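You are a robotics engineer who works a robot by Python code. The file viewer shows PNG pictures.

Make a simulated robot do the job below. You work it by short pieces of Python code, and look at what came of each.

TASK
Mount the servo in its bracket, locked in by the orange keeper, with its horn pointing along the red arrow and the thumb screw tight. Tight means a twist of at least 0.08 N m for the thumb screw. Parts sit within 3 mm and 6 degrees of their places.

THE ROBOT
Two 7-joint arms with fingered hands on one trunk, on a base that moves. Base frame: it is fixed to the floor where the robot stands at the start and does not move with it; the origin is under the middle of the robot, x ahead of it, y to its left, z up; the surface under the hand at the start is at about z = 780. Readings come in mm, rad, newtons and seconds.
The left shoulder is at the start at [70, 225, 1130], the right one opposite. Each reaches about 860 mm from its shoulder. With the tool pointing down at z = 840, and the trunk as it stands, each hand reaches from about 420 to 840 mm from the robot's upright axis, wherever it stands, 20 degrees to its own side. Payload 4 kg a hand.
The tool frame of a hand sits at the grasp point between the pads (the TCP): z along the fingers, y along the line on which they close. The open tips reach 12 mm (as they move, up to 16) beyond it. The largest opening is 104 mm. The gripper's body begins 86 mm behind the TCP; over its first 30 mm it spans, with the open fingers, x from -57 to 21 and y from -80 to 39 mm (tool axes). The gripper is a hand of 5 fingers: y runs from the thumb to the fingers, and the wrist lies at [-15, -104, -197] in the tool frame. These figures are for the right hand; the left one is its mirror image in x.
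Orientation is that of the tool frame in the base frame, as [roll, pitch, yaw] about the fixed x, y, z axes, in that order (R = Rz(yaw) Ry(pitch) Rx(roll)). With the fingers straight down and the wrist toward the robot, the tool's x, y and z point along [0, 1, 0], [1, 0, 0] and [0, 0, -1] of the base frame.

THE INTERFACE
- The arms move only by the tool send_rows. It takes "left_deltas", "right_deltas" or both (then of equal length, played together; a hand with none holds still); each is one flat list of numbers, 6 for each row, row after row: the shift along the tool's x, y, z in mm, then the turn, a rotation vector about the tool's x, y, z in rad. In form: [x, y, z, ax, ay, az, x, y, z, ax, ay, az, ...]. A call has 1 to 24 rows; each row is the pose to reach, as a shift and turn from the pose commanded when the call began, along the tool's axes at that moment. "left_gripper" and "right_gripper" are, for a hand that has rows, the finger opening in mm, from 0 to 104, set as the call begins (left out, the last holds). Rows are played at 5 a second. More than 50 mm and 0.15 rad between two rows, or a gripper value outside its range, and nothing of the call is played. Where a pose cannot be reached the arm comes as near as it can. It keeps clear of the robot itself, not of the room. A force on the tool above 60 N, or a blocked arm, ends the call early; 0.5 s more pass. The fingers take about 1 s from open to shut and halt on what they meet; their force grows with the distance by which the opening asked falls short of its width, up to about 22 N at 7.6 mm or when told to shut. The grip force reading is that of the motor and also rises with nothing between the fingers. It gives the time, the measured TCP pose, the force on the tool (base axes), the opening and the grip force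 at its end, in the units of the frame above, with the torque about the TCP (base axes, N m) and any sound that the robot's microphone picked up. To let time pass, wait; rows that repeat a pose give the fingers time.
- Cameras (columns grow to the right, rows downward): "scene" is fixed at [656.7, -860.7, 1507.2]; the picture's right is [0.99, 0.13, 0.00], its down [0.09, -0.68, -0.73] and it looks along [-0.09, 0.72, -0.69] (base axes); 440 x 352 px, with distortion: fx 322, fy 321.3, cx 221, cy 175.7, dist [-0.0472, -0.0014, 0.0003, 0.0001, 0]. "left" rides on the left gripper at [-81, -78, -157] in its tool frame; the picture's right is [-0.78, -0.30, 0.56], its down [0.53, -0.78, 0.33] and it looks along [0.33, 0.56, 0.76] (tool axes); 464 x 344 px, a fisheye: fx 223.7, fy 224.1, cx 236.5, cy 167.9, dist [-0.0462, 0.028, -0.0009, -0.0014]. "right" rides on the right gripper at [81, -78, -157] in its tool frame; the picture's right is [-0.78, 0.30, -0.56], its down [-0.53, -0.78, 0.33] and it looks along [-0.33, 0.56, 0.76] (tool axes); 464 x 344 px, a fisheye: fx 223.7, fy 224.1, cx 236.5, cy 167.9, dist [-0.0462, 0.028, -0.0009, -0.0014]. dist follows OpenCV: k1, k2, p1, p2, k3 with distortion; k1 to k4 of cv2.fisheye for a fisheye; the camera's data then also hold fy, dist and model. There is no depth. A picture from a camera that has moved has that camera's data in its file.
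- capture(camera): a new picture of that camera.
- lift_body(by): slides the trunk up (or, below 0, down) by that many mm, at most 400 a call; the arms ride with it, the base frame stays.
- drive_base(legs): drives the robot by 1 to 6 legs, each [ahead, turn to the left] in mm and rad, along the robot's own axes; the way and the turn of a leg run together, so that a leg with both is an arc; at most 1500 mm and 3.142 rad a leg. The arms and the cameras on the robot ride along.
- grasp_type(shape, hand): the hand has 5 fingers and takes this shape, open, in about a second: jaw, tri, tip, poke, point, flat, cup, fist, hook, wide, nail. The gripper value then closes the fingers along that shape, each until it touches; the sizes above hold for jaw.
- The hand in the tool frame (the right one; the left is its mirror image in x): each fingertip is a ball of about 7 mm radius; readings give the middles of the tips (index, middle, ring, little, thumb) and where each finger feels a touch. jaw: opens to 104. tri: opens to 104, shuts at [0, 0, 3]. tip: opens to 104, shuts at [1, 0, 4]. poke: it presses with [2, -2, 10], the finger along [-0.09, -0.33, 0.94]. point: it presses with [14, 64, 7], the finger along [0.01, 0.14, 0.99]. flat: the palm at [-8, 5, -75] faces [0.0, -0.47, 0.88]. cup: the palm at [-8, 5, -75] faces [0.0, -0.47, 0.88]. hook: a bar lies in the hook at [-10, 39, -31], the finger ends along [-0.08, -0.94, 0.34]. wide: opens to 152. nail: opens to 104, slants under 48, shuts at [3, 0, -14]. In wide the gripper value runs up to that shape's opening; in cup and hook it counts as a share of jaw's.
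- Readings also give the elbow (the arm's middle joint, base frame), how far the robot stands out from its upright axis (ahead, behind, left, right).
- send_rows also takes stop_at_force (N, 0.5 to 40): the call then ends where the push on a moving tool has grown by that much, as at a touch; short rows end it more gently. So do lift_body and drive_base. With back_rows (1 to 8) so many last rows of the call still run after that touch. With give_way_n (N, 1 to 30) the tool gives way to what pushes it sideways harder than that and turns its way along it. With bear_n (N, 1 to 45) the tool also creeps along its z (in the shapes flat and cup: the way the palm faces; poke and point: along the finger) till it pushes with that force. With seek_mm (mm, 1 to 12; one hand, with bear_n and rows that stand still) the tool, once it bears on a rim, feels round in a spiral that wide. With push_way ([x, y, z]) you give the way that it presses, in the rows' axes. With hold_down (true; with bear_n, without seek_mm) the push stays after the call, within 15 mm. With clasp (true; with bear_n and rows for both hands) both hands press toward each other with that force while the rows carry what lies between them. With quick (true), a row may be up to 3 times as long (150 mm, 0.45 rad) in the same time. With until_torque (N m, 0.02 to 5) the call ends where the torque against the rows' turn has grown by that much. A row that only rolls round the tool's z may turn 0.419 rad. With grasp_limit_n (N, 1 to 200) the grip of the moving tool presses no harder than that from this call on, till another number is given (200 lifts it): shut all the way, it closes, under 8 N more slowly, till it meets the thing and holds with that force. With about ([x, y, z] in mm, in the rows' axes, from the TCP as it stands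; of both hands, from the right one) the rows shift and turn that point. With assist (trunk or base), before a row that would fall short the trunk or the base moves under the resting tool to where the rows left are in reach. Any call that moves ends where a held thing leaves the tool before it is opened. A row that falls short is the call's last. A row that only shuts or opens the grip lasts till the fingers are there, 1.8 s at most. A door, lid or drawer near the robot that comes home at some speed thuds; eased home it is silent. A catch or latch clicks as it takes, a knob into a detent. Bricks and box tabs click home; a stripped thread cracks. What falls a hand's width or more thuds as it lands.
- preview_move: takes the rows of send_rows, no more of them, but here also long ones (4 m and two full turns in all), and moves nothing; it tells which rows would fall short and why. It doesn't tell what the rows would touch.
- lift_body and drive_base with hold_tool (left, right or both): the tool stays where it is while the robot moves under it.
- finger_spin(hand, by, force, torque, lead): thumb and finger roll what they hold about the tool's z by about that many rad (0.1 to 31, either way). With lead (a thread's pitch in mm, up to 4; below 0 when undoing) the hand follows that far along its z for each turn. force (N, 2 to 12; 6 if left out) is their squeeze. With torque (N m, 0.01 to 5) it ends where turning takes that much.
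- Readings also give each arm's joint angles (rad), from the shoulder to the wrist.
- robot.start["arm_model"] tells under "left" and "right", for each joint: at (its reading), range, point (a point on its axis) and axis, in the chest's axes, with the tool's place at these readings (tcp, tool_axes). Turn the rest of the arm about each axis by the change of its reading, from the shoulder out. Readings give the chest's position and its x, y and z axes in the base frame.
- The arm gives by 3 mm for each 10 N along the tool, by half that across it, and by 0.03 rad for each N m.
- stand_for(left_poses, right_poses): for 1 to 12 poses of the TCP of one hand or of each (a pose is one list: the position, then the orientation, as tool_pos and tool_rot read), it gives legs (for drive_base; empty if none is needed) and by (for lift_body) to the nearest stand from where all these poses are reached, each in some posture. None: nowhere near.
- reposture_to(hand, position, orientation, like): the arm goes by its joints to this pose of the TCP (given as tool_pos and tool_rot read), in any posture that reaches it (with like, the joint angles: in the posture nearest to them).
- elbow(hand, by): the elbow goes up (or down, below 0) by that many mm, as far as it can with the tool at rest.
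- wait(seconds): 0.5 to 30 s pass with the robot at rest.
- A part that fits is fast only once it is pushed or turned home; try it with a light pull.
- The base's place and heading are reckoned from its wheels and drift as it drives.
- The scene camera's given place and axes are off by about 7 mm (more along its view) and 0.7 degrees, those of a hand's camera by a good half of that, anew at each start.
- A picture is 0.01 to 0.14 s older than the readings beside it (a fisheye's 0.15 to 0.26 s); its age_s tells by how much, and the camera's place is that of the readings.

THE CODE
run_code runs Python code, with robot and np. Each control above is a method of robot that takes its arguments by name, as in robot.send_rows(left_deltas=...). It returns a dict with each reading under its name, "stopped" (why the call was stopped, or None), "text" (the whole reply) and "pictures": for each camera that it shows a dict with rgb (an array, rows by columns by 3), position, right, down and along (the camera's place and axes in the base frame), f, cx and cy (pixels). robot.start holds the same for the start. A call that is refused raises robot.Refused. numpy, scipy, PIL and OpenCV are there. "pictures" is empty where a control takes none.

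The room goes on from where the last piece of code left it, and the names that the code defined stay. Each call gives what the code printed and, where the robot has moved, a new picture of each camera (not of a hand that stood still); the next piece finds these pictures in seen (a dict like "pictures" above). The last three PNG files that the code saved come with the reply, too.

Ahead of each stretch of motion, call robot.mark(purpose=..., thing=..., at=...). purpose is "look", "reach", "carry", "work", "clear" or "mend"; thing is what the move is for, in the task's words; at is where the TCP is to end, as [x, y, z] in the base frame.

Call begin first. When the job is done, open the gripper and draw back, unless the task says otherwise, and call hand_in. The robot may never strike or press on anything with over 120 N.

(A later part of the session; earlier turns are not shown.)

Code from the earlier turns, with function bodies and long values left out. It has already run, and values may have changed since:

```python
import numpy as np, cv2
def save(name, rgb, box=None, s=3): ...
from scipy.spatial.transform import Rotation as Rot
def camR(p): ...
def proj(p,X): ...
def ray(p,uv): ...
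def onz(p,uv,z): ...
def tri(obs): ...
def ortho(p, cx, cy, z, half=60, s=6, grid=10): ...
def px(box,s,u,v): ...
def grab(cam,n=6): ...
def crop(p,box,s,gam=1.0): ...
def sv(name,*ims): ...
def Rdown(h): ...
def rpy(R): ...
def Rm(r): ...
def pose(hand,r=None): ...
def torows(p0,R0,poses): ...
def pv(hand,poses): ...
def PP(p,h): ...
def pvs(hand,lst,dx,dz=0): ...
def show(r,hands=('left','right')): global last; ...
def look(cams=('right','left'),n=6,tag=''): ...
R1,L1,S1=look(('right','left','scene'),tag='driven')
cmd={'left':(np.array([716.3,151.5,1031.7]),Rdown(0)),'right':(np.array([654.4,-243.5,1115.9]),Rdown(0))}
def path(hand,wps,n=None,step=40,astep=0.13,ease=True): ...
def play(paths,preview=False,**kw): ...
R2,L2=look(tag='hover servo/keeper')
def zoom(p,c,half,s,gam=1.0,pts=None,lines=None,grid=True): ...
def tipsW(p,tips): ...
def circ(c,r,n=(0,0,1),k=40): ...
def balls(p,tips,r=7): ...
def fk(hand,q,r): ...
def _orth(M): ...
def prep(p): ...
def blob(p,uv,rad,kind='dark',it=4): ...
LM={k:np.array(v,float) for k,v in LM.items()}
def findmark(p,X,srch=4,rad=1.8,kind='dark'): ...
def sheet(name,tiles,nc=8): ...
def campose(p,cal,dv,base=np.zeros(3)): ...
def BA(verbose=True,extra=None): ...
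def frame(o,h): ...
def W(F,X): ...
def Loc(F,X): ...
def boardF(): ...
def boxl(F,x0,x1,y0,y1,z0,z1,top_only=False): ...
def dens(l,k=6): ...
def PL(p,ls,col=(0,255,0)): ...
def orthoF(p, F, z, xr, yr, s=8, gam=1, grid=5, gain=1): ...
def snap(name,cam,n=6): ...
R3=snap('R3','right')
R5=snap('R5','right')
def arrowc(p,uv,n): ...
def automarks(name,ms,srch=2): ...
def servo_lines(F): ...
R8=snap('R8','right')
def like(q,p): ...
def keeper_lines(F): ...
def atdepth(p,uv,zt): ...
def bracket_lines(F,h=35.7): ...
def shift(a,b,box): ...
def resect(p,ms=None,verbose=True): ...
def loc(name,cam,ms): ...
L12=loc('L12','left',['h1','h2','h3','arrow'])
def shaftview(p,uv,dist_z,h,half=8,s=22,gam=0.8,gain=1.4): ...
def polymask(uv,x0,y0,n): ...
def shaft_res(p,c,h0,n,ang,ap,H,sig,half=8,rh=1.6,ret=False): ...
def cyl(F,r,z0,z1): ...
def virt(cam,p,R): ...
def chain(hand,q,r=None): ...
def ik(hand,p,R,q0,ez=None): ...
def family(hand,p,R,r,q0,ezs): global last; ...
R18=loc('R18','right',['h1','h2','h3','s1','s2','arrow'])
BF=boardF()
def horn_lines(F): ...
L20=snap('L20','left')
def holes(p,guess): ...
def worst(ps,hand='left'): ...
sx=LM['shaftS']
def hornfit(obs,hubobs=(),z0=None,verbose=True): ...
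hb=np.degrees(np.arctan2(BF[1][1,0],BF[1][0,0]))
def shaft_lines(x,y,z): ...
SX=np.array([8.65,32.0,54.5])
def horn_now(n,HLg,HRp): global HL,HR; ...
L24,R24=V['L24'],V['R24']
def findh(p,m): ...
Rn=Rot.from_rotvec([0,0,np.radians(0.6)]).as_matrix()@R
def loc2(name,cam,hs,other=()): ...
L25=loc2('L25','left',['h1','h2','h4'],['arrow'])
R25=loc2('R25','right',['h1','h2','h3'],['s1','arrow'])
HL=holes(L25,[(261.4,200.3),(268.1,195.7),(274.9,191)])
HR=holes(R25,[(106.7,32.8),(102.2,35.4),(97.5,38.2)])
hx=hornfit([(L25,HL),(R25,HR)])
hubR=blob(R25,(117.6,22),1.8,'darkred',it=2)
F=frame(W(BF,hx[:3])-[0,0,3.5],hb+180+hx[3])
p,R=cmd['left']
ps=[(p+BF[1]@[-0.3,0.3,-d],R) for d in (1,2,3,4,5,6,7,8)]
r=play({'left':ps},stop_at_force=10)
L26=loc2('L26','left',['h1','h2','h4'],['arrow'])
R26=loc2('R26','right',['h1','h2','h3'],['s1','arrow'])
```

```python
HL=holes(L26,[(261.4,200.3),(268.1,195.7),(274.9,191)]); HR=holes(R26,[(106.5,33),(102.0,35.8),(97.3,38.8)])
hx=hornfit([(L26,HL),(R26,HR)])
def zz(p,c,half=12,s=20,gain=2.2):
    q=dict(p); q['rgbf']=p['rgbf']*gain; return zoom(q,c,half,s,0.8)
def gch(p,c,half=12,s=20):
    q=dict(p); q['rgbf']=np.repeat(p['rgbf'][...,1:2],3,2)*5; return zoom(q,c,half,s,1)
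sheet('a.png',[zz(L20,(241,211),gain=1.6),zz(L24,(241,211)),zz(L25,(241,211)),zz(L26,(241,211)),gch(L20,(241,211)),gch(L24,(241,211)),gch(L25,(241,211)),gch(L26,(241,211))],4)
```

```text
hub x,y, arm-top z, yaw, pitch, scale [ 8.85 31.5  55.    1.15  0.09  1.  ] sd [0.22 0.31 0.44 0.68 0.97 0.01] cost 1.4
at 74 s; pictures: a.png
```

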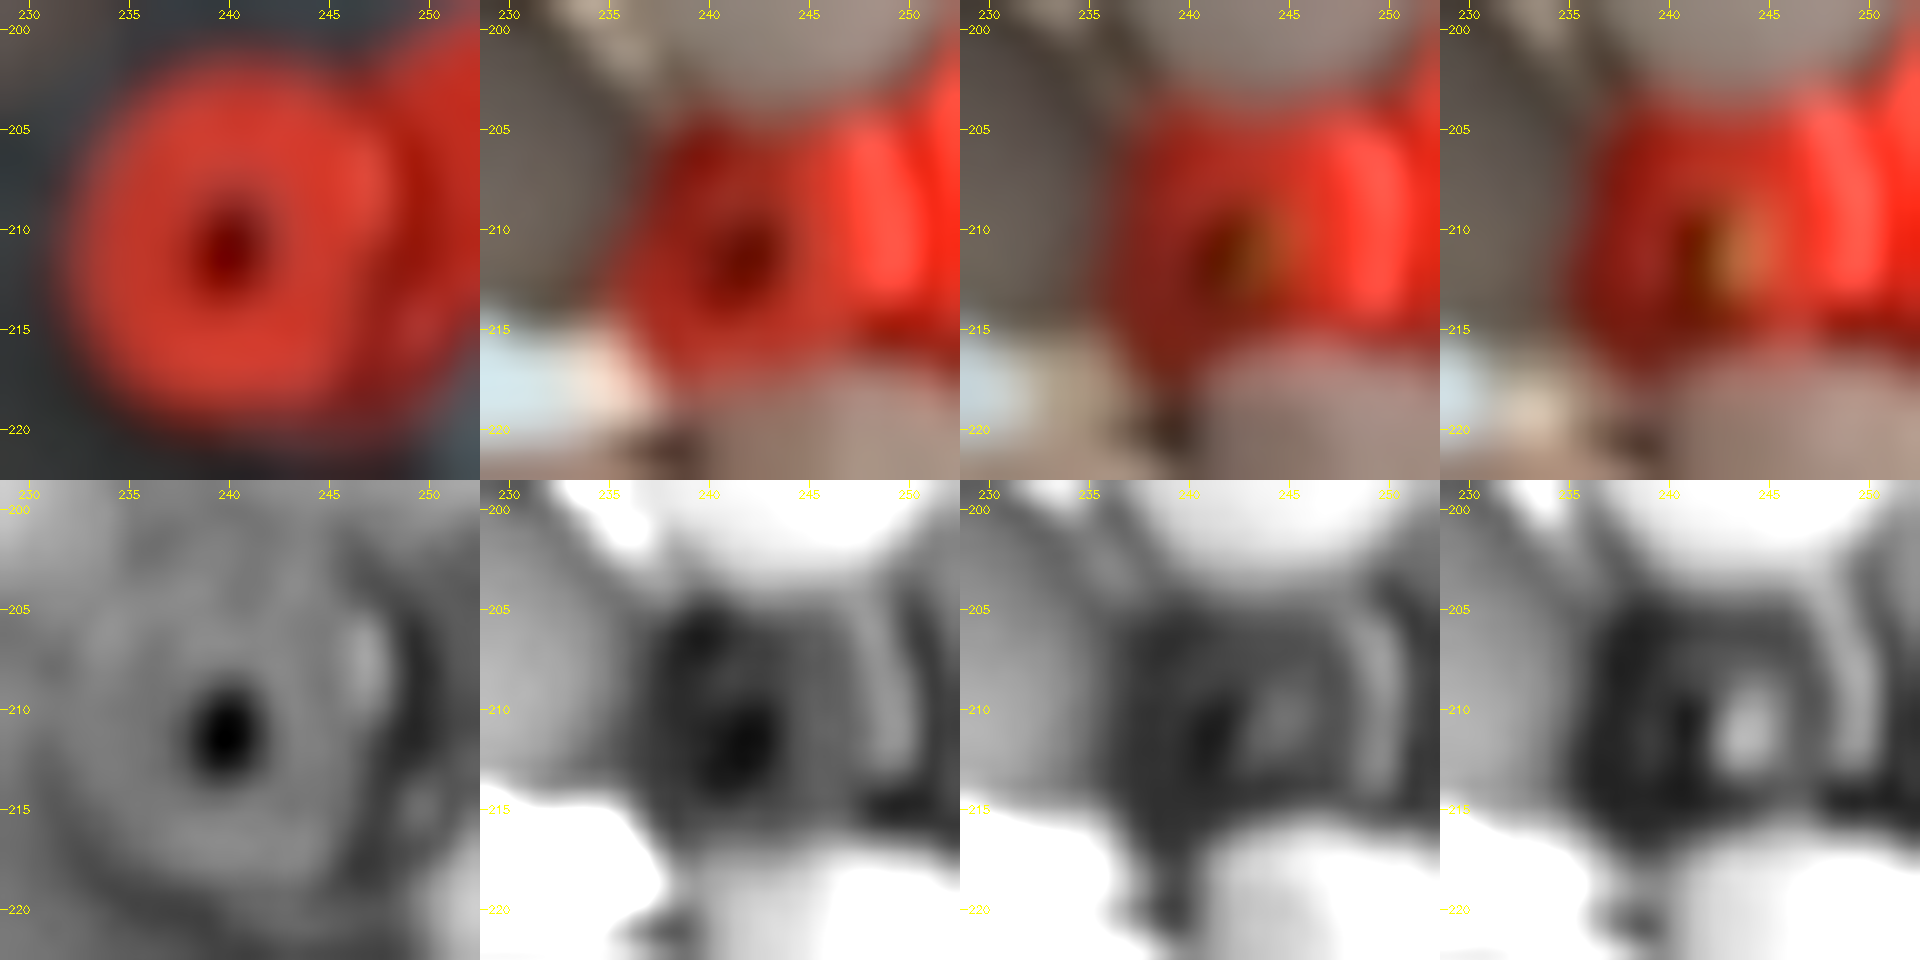

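```python
def headmask(p,uv,half):
    x0=int(round(uv[0]))-half;y0=int(round(uv[1]))-half; a=np.pad(p['rgbf'],((50,50),(50,50),(0,0)),mode='edge')[y0+50:y0+50+2*half,x0+50:x0+50+2*half]
    return x0,y0,a
def cylsil(p,c,r,H,axis=(0,0,1)):
    ax=np.array(axis,float); ax/=np.linalg.norm(ax)
    uv=np.vstack([proj(p,circ(c,r,ax)),proj(p,circ(c-H*ax,r,ax))]).astype(np.float32); return cv2.convexHull(uv)[:,0].astype(float)
c=(LM['s1']+LM['s2'])/2; c[2]=808.7
ims=[]
for p in (R3,R2,R18,R26,R8,L12,L26,R5):
    uv=proj(p,c-[0,0,5]); sc=p['f']/np.linalg.norm(c-p['position']); ims.append(cv2.resize(zoom(p,uv,int(18*sc)+1,24,0.8,lines=PL(p,cyl(frame(c,0),8.8,-11.5,0))),(480,480),interpolation=cv2.INTER_AREA))
sheet('e.png',ims,4); print(c)
```

```text
[ 621.6505665  -260.16189602  808.7       ]
at 74 s; pictures: e.png
```

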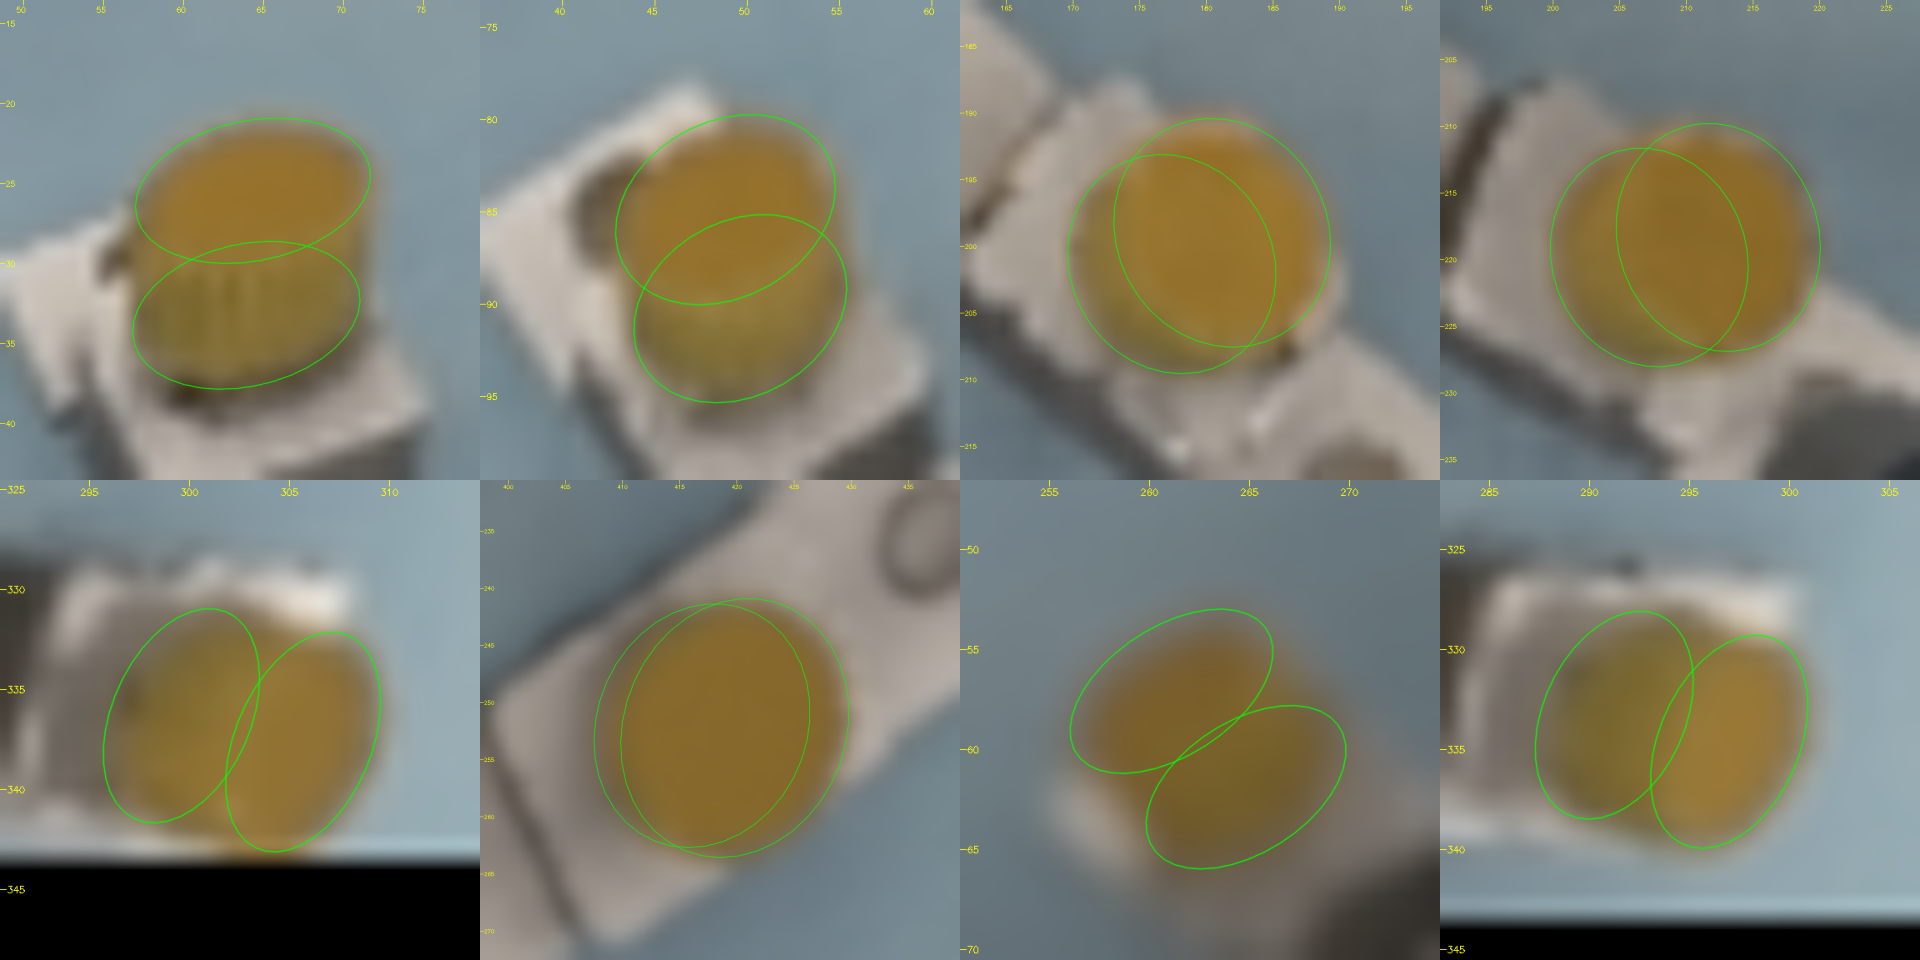

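```python
p,R=cmd['left']; cmd['right']=(R26['tp'].copy(),cmd['right'][1]); pr0,Rr0=cmd['right']
pl=[(p+[0,0,0.6],R),(p+[0,0,1],R),(p+[0,0,3],R),(p+[0,1,12],R),(p+[4,10,26],R),(p+[16,38,34],R),(p+[34,78,34],R),(p+[49,112,31],R),(np.array([748,88,880.]),R)]
g=np.array([621.5,-260.4,807.5])+Rdown(10)@[0,0.5,0]
pr=[cmd['right']]*3+path('right',[(g,10)],n=6)
print(play({'left':pl,'right':pr},preview=True).split('\n')[0])
robot.mark(purpose='reach',thing='thumb screw',at=[float(x) for x in g])
r=play({'left':pl,'right':pr},left_gripper=26,right_gripper=30); print(r['right_fingertips'],r['left_elbow'],[l for l in r['text'].split('\n') if 'leant' in l or 'sound' in l])
L27=loc2('L27','left',['h1','h2','h4'],['arrow']); R27=loc2('R27','right',['h1','h2','h3'],['s1','arrow'])
c=np.array([621.5,-260.4,808.2])
sv('a.png',zoom(L27,proj(L27,sx)+[5,0],35,14,0.8),zoom(R27,(233,212),40,12,0.8,lines=PL(R27,cyl(frame(c,0),8.5,-11,0))+[(b_,(255,255,0)) for b_ in balls(R27,R27['tips'][[0,4]])]))
```

```text
every row is in reach
t 76.9 stopped: None
left [745.3, 93.0, 880.1] head -83.9 z [ 0.    -0.004 -1.   ] F [-0.1, -0.4, 0.1] T [-0.01, 0.01, 0.01] w 24.9 gf 0.0
right [621.5, -260.4, 809.6] head 9.9 z [ 0.001 -0.003 -1.   ] F [-0.2, 0.8, 1.2] T [0.0, -0.01, 0.04] w 29.8 gf 0.0
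   meas-cmd [-2.7  5.   0.1] [-0.0002  0.002  -0.003 ]
   meas-cmd [-0.5 -0.1  2.1] [-0.0029 -0.0011 -0.0013]
[[0.7, 21.8, 4.7], [-8.5, -4.1, -47.2], [-24.6, -7.3, -55.7], [-36.6, -7.3, -62.0], [0.1, -23.1, 3.2]] [504.1, 304.6, 1235.9] []
L27 dv [-0.7 -1.6 -0.2] cost 4.6 tcp in board [ 79.5 151.9  90.3]
R27 dv [ 0.3  0.3 -0.5] cost 5.9 tcp in board [ -91.3 -178.2   18.8]
at 77 s; pictures: scene, right, left, a.png
```

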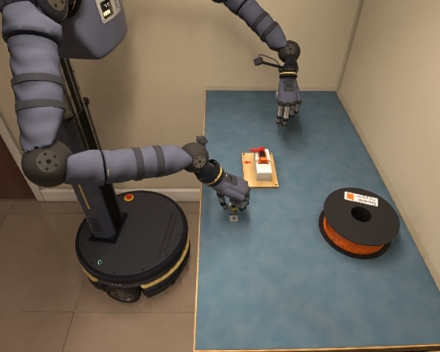

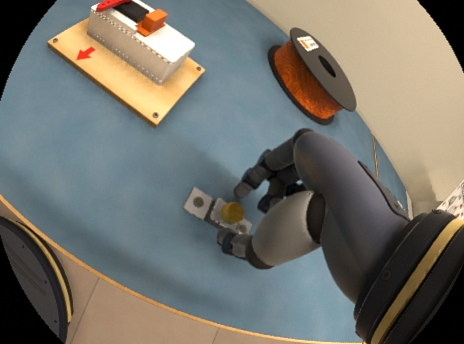

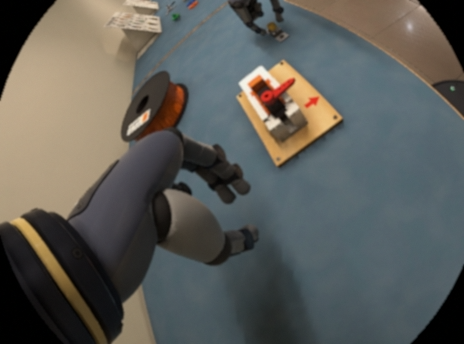

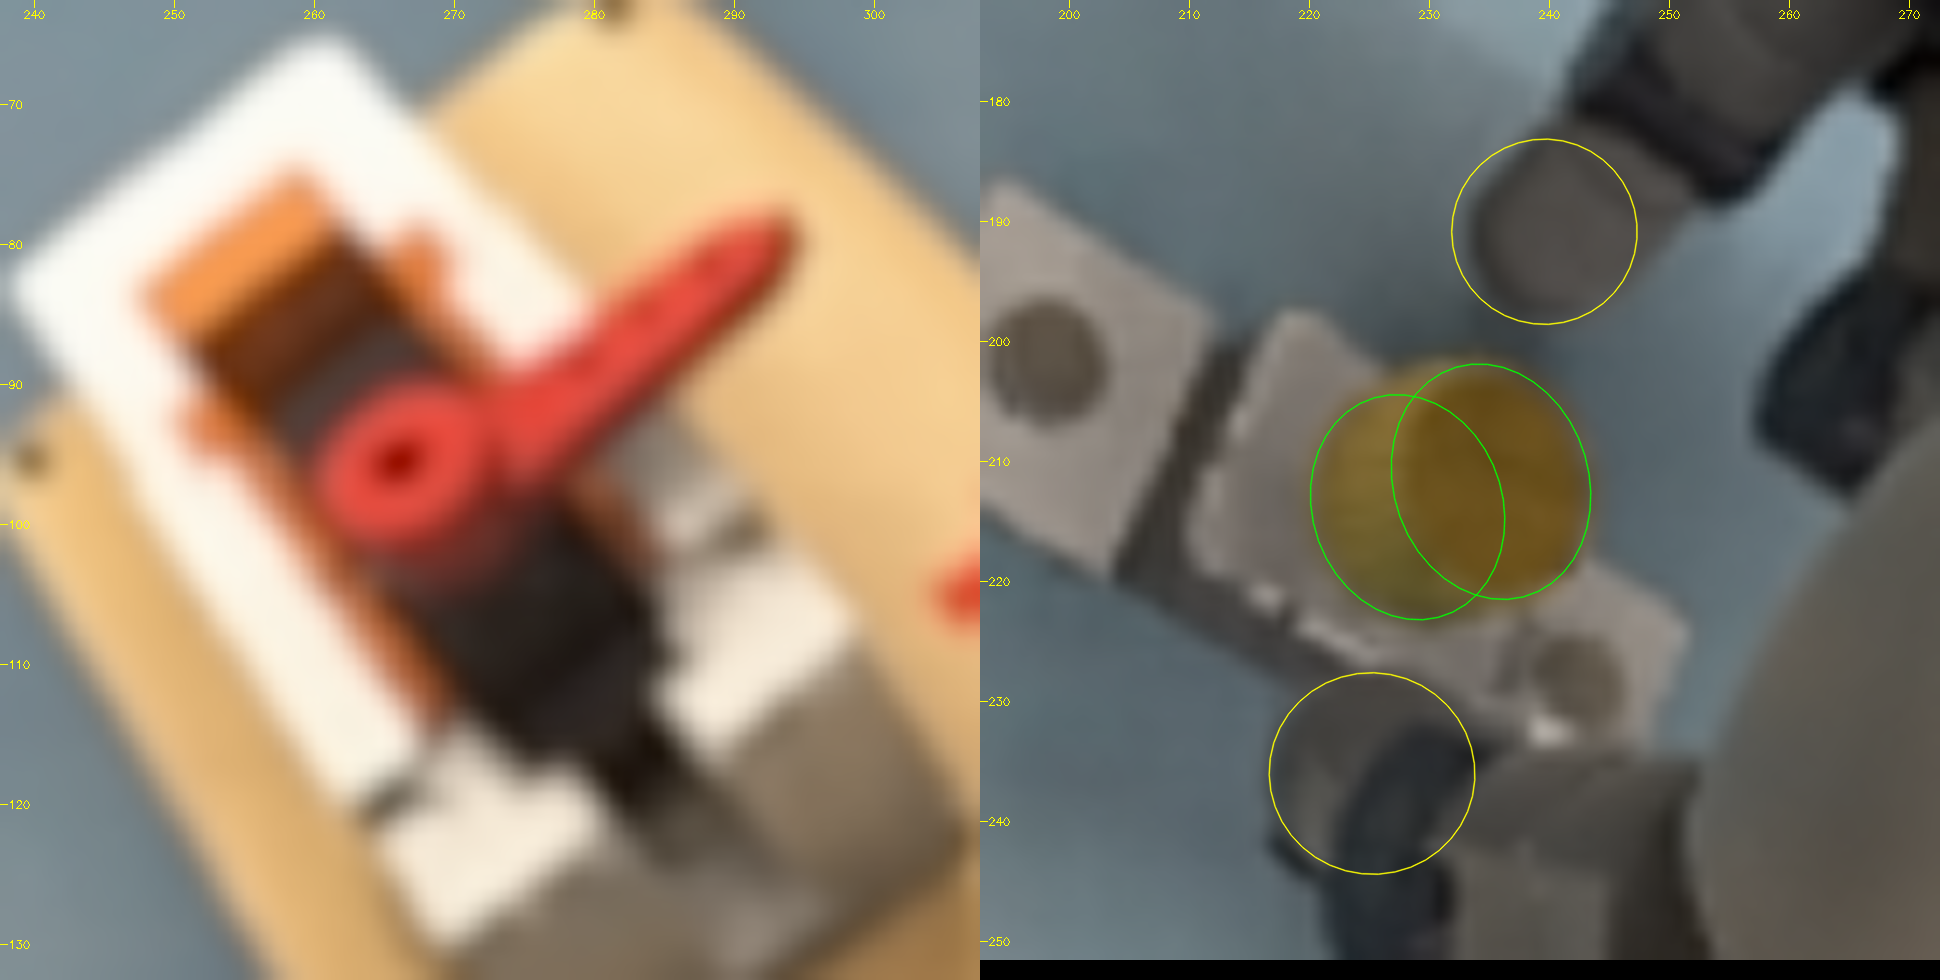

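```python
ct=(c-R27['tp'])@R27['tR']; print('head top in tool',ct.round(2))
p,R=cmd['right']; g=p+R@[ct[0]-0.2,ct[1]+0.4,ct[2]+1.2]
r=play({'right':[(g,R)]},right_gripper=25)
r=play({'right':[(g,R)]*4},right_gripper=0,grasp_limit_n=9); print(r['right_fingertips'],r.get('right_touch'))
R28=loc2('R28','right',['h1','h2','h3'],['s1','arrow'])
sv('a.png',zoom(R28,(233,212),40,12,0.8,lines=PL(R28,cyl(frame(c,0),8.5,-11,0))+[(b_,(255,255,0)) for b_ in balls(R28,R28['tips'][[0,4]])]))
print((c-R28['tp'])@R28['tR'])
```

```text
head top in tool [ 0.09 -0.36  0.58]
t 77.6 stopped: None
right [622.5, -261.0, 805.2] head 9.8 z [-0.001 -0.003 -1.   ] F [0.1, 0.4, -0.7] T [0.0, 0.04, 0.0] w 24.7 gf 0.0
   meas-cmd [ 0.5 -0.6 -0.5] [-0.0032  0.0011 -0.0033]
t 79.2 stopped: None
right [622.6, -260.8, 805.2] head 9.8 z [ 0.001 -0.003 -1.   ] F [0.3, 0.6, -1.3] T [0.0, 0.01, 0.02] w 15.3 gf 8.8
   meas-cmd [ 0.6 -0.4 -0.5] [-0.0029 -0.0011 -0.0033]
[[1.1, 12.7, 3.9], [-7.5, -4.3, -55.3], [-25.2, -6.7, -62.0], [-36.5, -7.1, -67.3], [1.0, -15.3, 1.2]] [[0.1, 8.9, 3.7], None, None, None, [1.6, -9.2, 2.4]]
R28 dv [-0.6 -0.4 -0.3] cost 8.4 tcp in board [ -91.4 -178.5   15.9]
[ 0.42853698 -0.25751719 -2.33196047]
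at 79 s; pictures: scene, right, a.png
```

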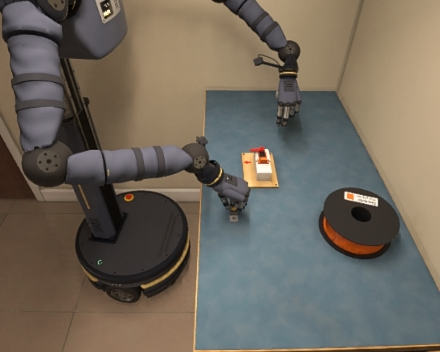

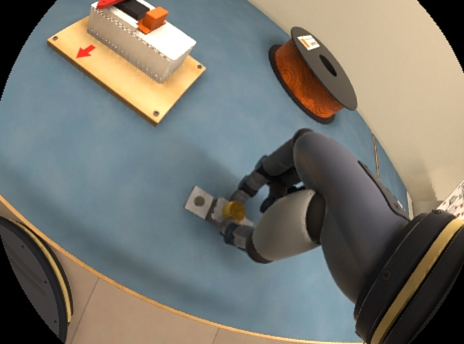

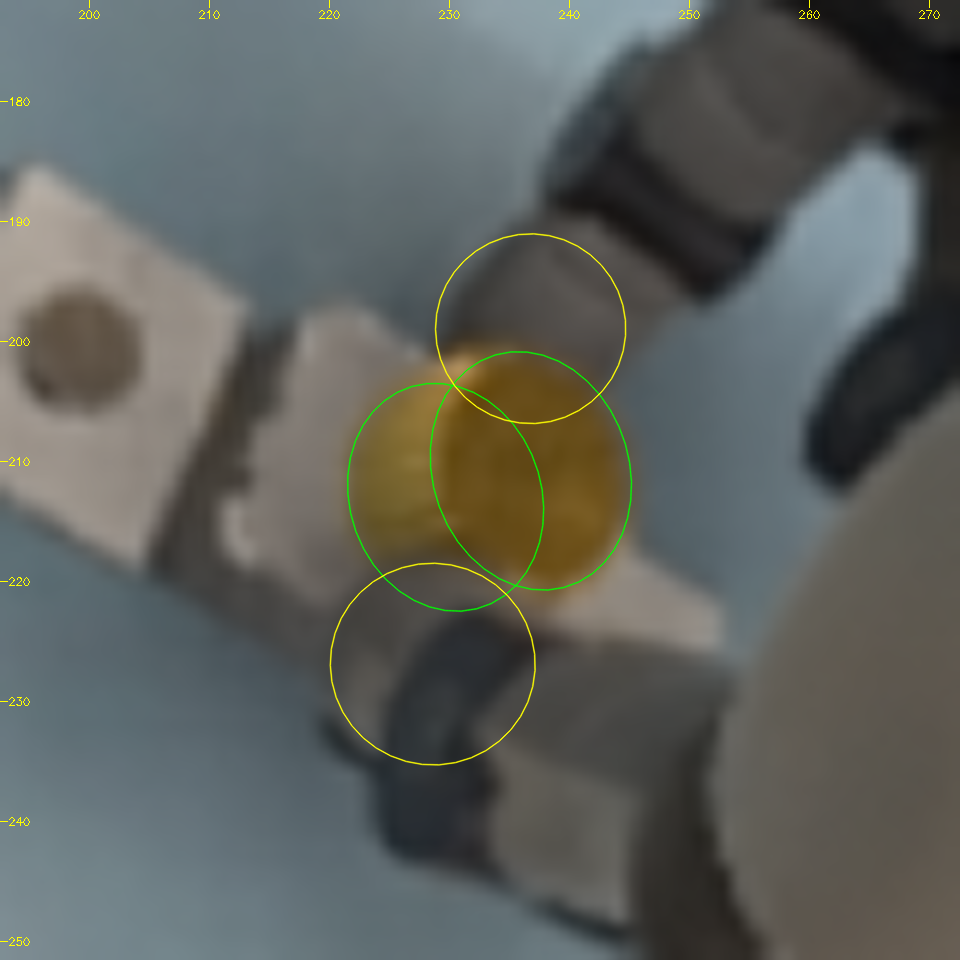

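```python
p,R=cmd['right']
robot.mark(purpose='carry',thing='thumb screw',at=[691,-38.5,875])
r=play({'right':[(p+[0,0,d],R) for d in (1.5,3.5,6.5,10.5,15.5,20.5,25)]},stop_at_force=4); print(r['right_fingertips'],r.get('right_touch'))
R29=loc2('R29','right',['h1','h2','h3'],['s1','arrow']); L29=loc2('L29','left',['h1','h2','h4'],['arrow']); S29=grab('scene'); like(S29,S1)
ct=(c-R28['tp'])@R28['tR']; cw=tipsW(R29,ct)
def screw_lines(cw,Ls=10): return cyl(frame(cw,0),8.5,-11,0)+[np.array([cw-[0,0,11],cw-[0,0,11+Ls]])]
sv('a.png',zoom(R29,(228,212),30,14,0.8,lines=PL(R29,screw_lines(cw))),zoom(L29,proj(L29,cw-[0,0,10]),16,24,0.8,lines=PL(L29,screw_lines(cw))))
sv('b.png',zoom(R29,(228,212),30,14,0.8),zoom(L29,proj(L29,cw-[0,0,10]),16,24,0.8))
```

```text
t 80.9 stopped: None
right [623.0, -258.7, 832.1] head 9.8 z [ 0.001 -0.003 -1.   ] F [0.2, -0.2, -0.1] T [-0.01, -0.01, -0.02] w 15.3 gf 8.7
   meas-cmd [1.  1.7 1.4] [-0.0029 -0.0011 -0.0033]
[[1.1, 12.7, 3.9], [-8.1, -2.1, -58.8], [-25.0, -4.6, -65.4], [-37.5, -5.9, -70.5], [1.0, -15.3, 1.2]] [[0.3, 9.4, 4.6], None, None, None, [0.9, -9.5, 2.6]]
R29 dv [-0.7 -1.1 -4.6] cost 12.1 tcp in board [ -90.8 -178.4   38.3]
L29 dv [-0.4 -0.4 -0.4] cost 2.3 tcp in board [ 80.  152.9  90. ]
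at 81 s; pictures: scene, right, a.png, b.png
```

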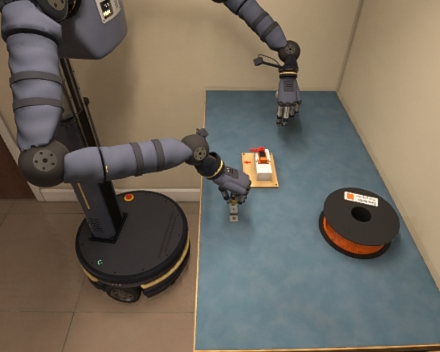

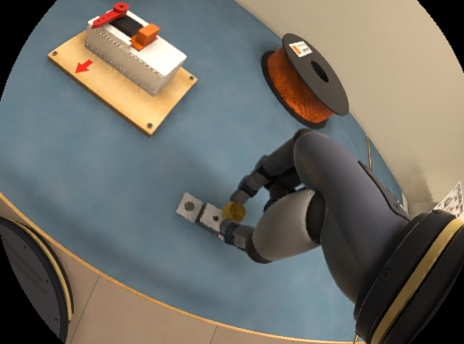

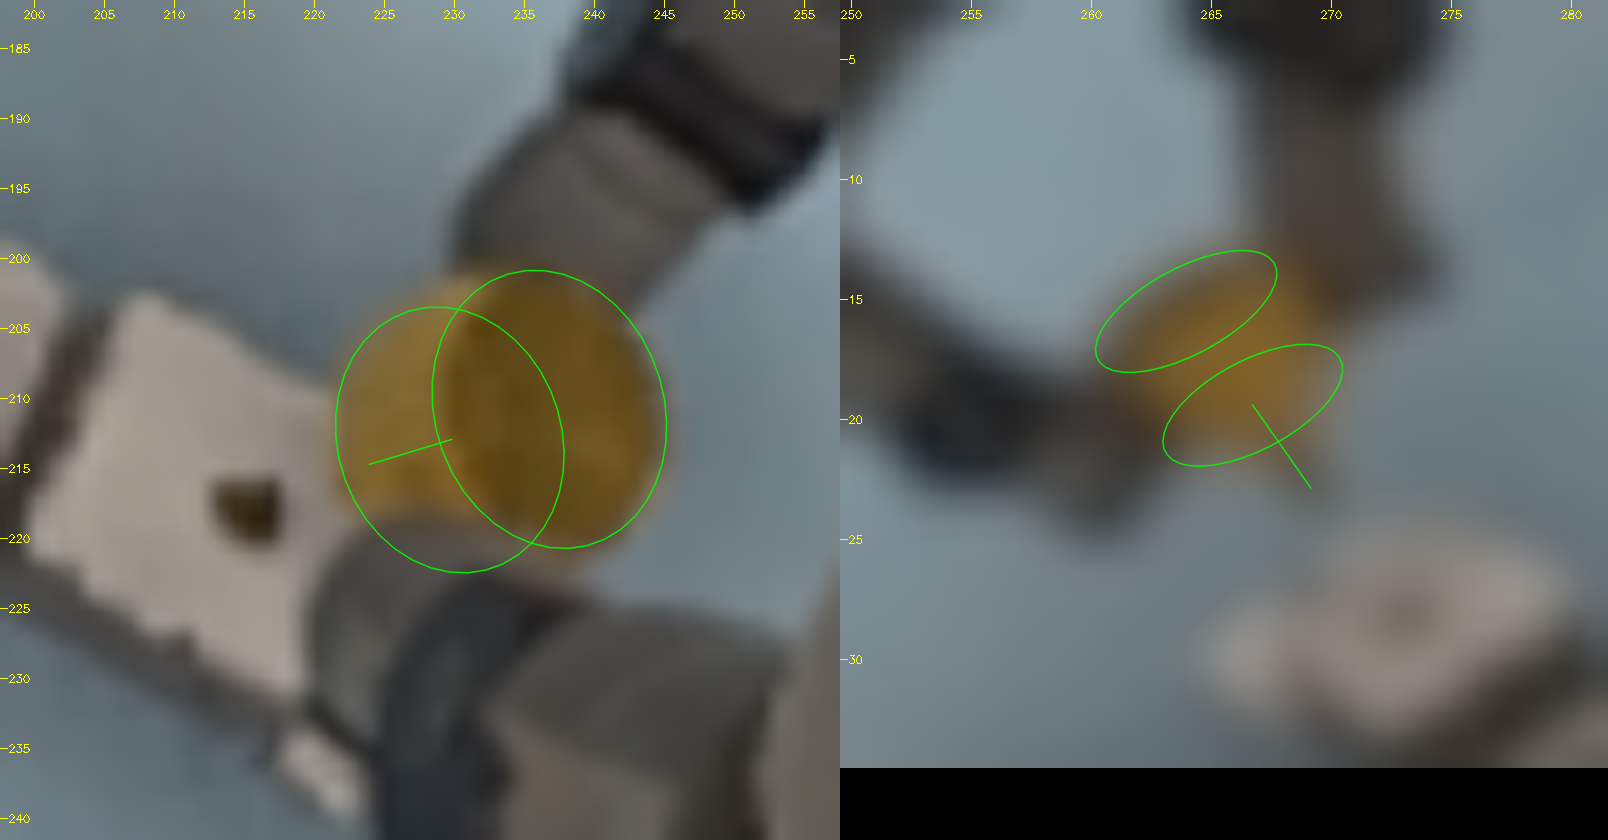

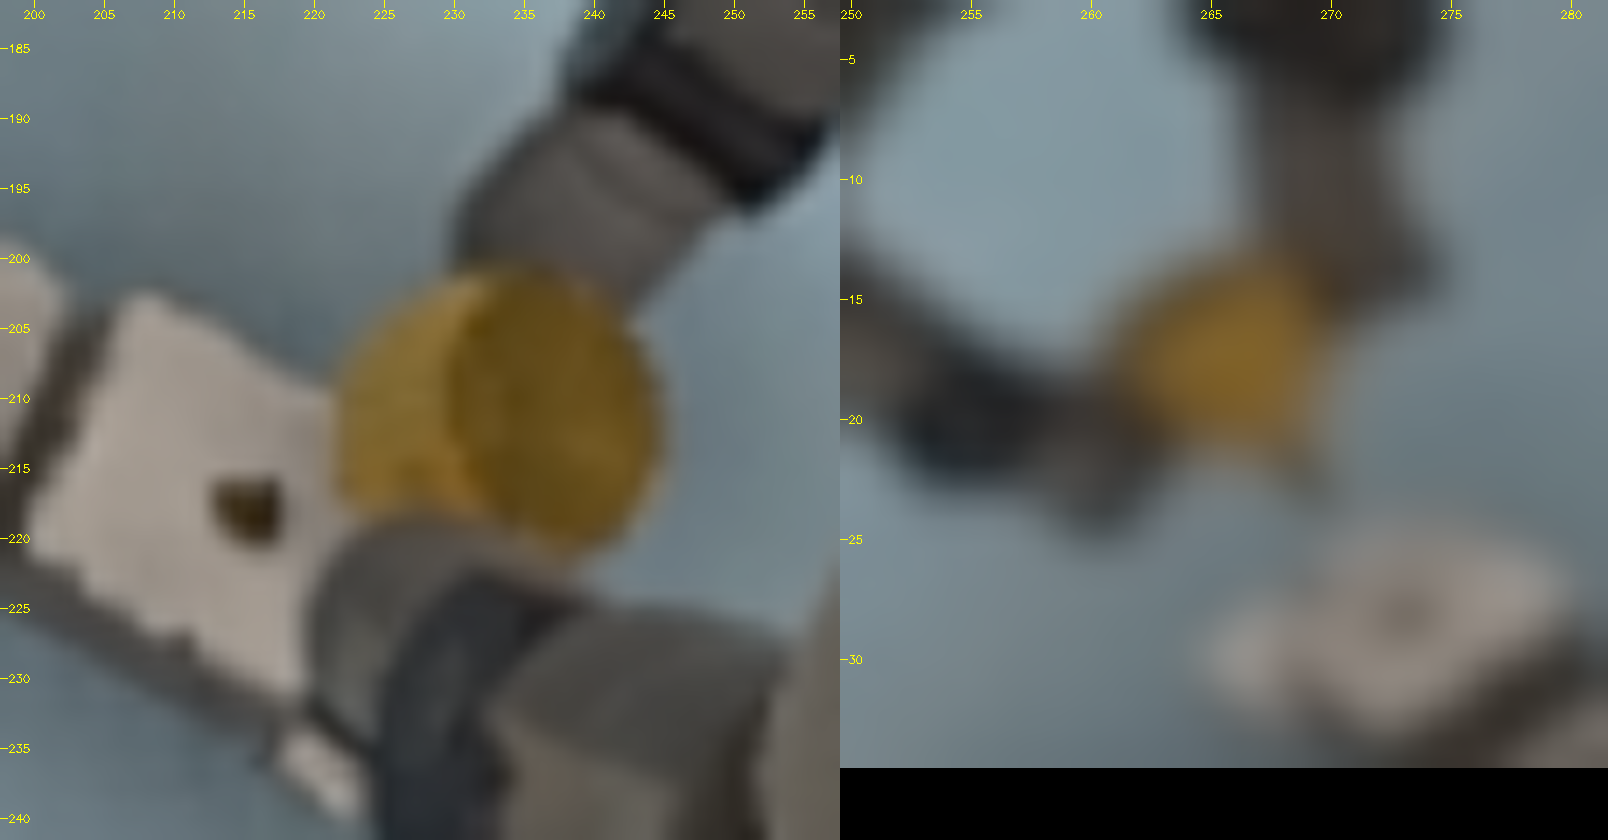

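```python
def showmarks(ps):
    t=[]
    for p in ps:
        for m,uv in p['obs'].items():
            z=zoom(p,uv,10,7,pts=[uv],grid=False,lines=[(proj(p,LM[m])+np.array([[0,-2],[0,2]]),(0,0,255)),(proj(p,LM[m])+np.array([[-2,0],[2,0]]),(0,0,255))]); cv2.putText(z,p['tag']+m,(2,12),0,0.45,(255,255,0),1); t.append(z)
    sheet('marks.png',t,10)
for p in (L27,L29): p['obs']['h3']=findh(p,'h3'); resect(p)
showmarks([R29,R28,L27,L29])
for p in (L27,L29): p['obs']['hubS']=blob(p,proj(p,W(BF,[8.8,31.7,59.2])),2.2,'darkred',it=6)
R29['obs']['hubS']=blob(R29,proj(R29,W(BF,[8.8,31.7,59.2])),1.8,'darkred',it=4)
for p in (L27,L29):
    X,e=tri([(p,p['obs']['hubS']),(R29,R29['obs']['hubS'])]); print(Loc(BF,X),e)
sv('a.png',zoom(R29,(112,22),22,20,0.8,pts=[R29['obs']['hubS']]),zoom(L29,L29['obs']['hubS'],22,20,0.8,pts=[L29['obs']['hubS']]))
```

```text
L27 dv [-0.7 -1.7 -0.5] cost 6.6 tcp in board [ 79.5 151.8  90. ]
L29 dv [-0.4 -0.4 -0.5] cost 5.4 tcp in board [ 80.  152.9  90. ]
[ 8.22237306 32.0501243  59.41228461] [array([0.12, 0.01]), array([ 0.13, -0.06])]
[ 8.21049564 31.97910395 59.48798977] [array([0.17, 0.02]), array([ 0.18, -0.09])]
at 81 s; pictures: marks.png, a.png
```

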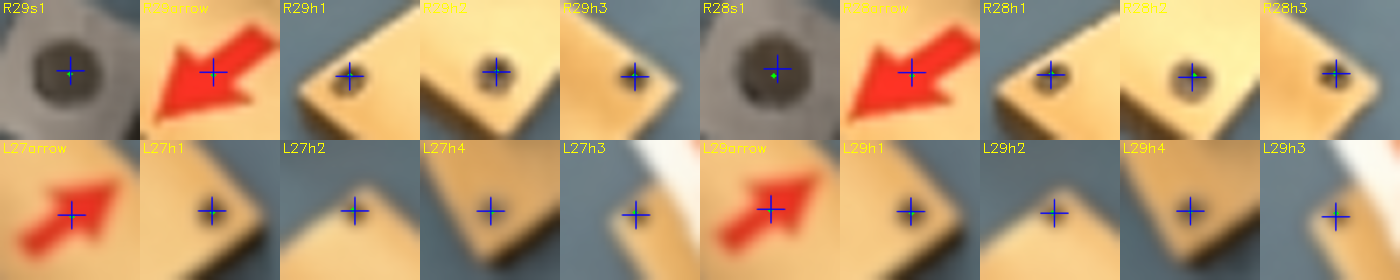

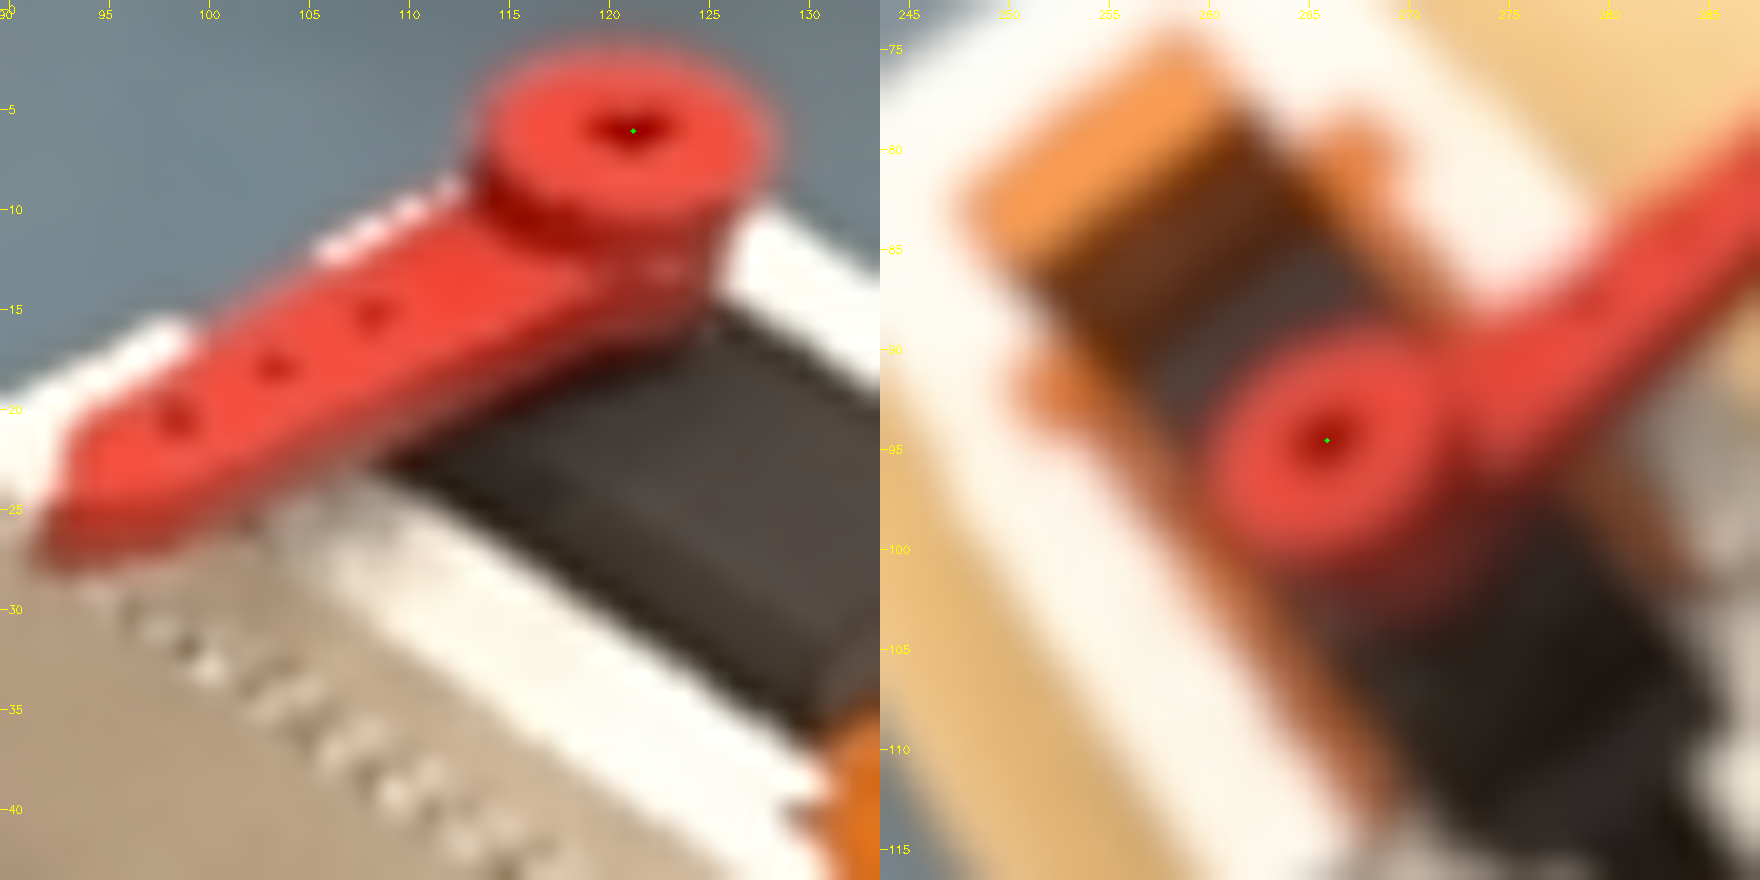

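```python
HUB=np.array([8.35,31.9,59.4]); hw=W(BF,HUB)
cmd['right']=(np.array([622.6,-260.0,830.7]),cmd['right'][1]); p,R=cmd['right']
R=Rot.from_rotvec([0.002,0,0]).as_matrix()@R
t=hw-R@[ct[0],ct[1],0]; t[2]=873.5
ps=path('right',[((632,-228,862),R),((676,-88,886),R),(t+[-0.5,-2,8],R),(t,R)],n=11)
print(play({'right':ps},preview=True).split('\n')[0])
robot.mark(purpose='carry',thing='thumb screw',at=[float(x) for x in t])
r=play({'right':ps}); print(r['right_fingertips'],r.get('right_touch'))
R30=loc2('R30','right',['h1','h2','h4'],['arrow']); L30=loc2('L30','left',['h1','h2','h4'],['arrow']); S30=grab('scene'); like(S30,S1)
showmarks([R30,L30])
cw=tipsW(R30,ct); print('head top in board',Loc(BF,cw))
hubl=lambda p:PL(p,[W(BF,circ(HUB,8.3)),W(BF,circ(HUB,2.1))],(0,255,255))
sv('a.png',zoom(R30,(222,218),30,14,0.8,lines=PL(R30,screw_lines(cw))+hubl(R30)),zoom(L30,proj(L30,cw-[0,0,15]),20,21,0.8,lines=PL(L30,screw_lines(cw))+hubl(L30)))
sv('b.png',zoom(R30,(222,218),30,14,0.8),zoom(L30,proj(L30,cw-[0,0,15]),20,21,0.8))
```

```text
every row is in reach
t 83.5 stopped: None
right [690.0, -37.4, 873.3] head 9.8 z [-0.001 -0.003 -1.   ] F [0.1, 0.3, -0.2] T [0.0, 0.02, -0.04] w 15.0 gf 9.3
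   meas-cmd [-1.   1.3 -0.2] [-0.0052  0.0011 -0.0033]
[[1.1, 12.7, 3.9], [-8.1, -2.1, -58.8], [-25.5, -4.7, -66.3], [-37.5, -5.9, -70.5], [2.4, -14.9, 2.1]] [[-0.2, 8.6, 3.6], None, None, None, [2.0, -8.4, 2.2]]
R30 dv [ 0.1 -0.7  0.9] cost 2.3 tcp in board [ 8.  31.8 84.7]
L30 dv [-0.7 -0.7 -1.2] cost 17.8 tcp in board [ 79.9 152.6  89.4]
head top in board [ 7.72257723 32.23989263 87.07964962]
at 84 s; pictures: scene, right, marks.png, a.png, b.png
```

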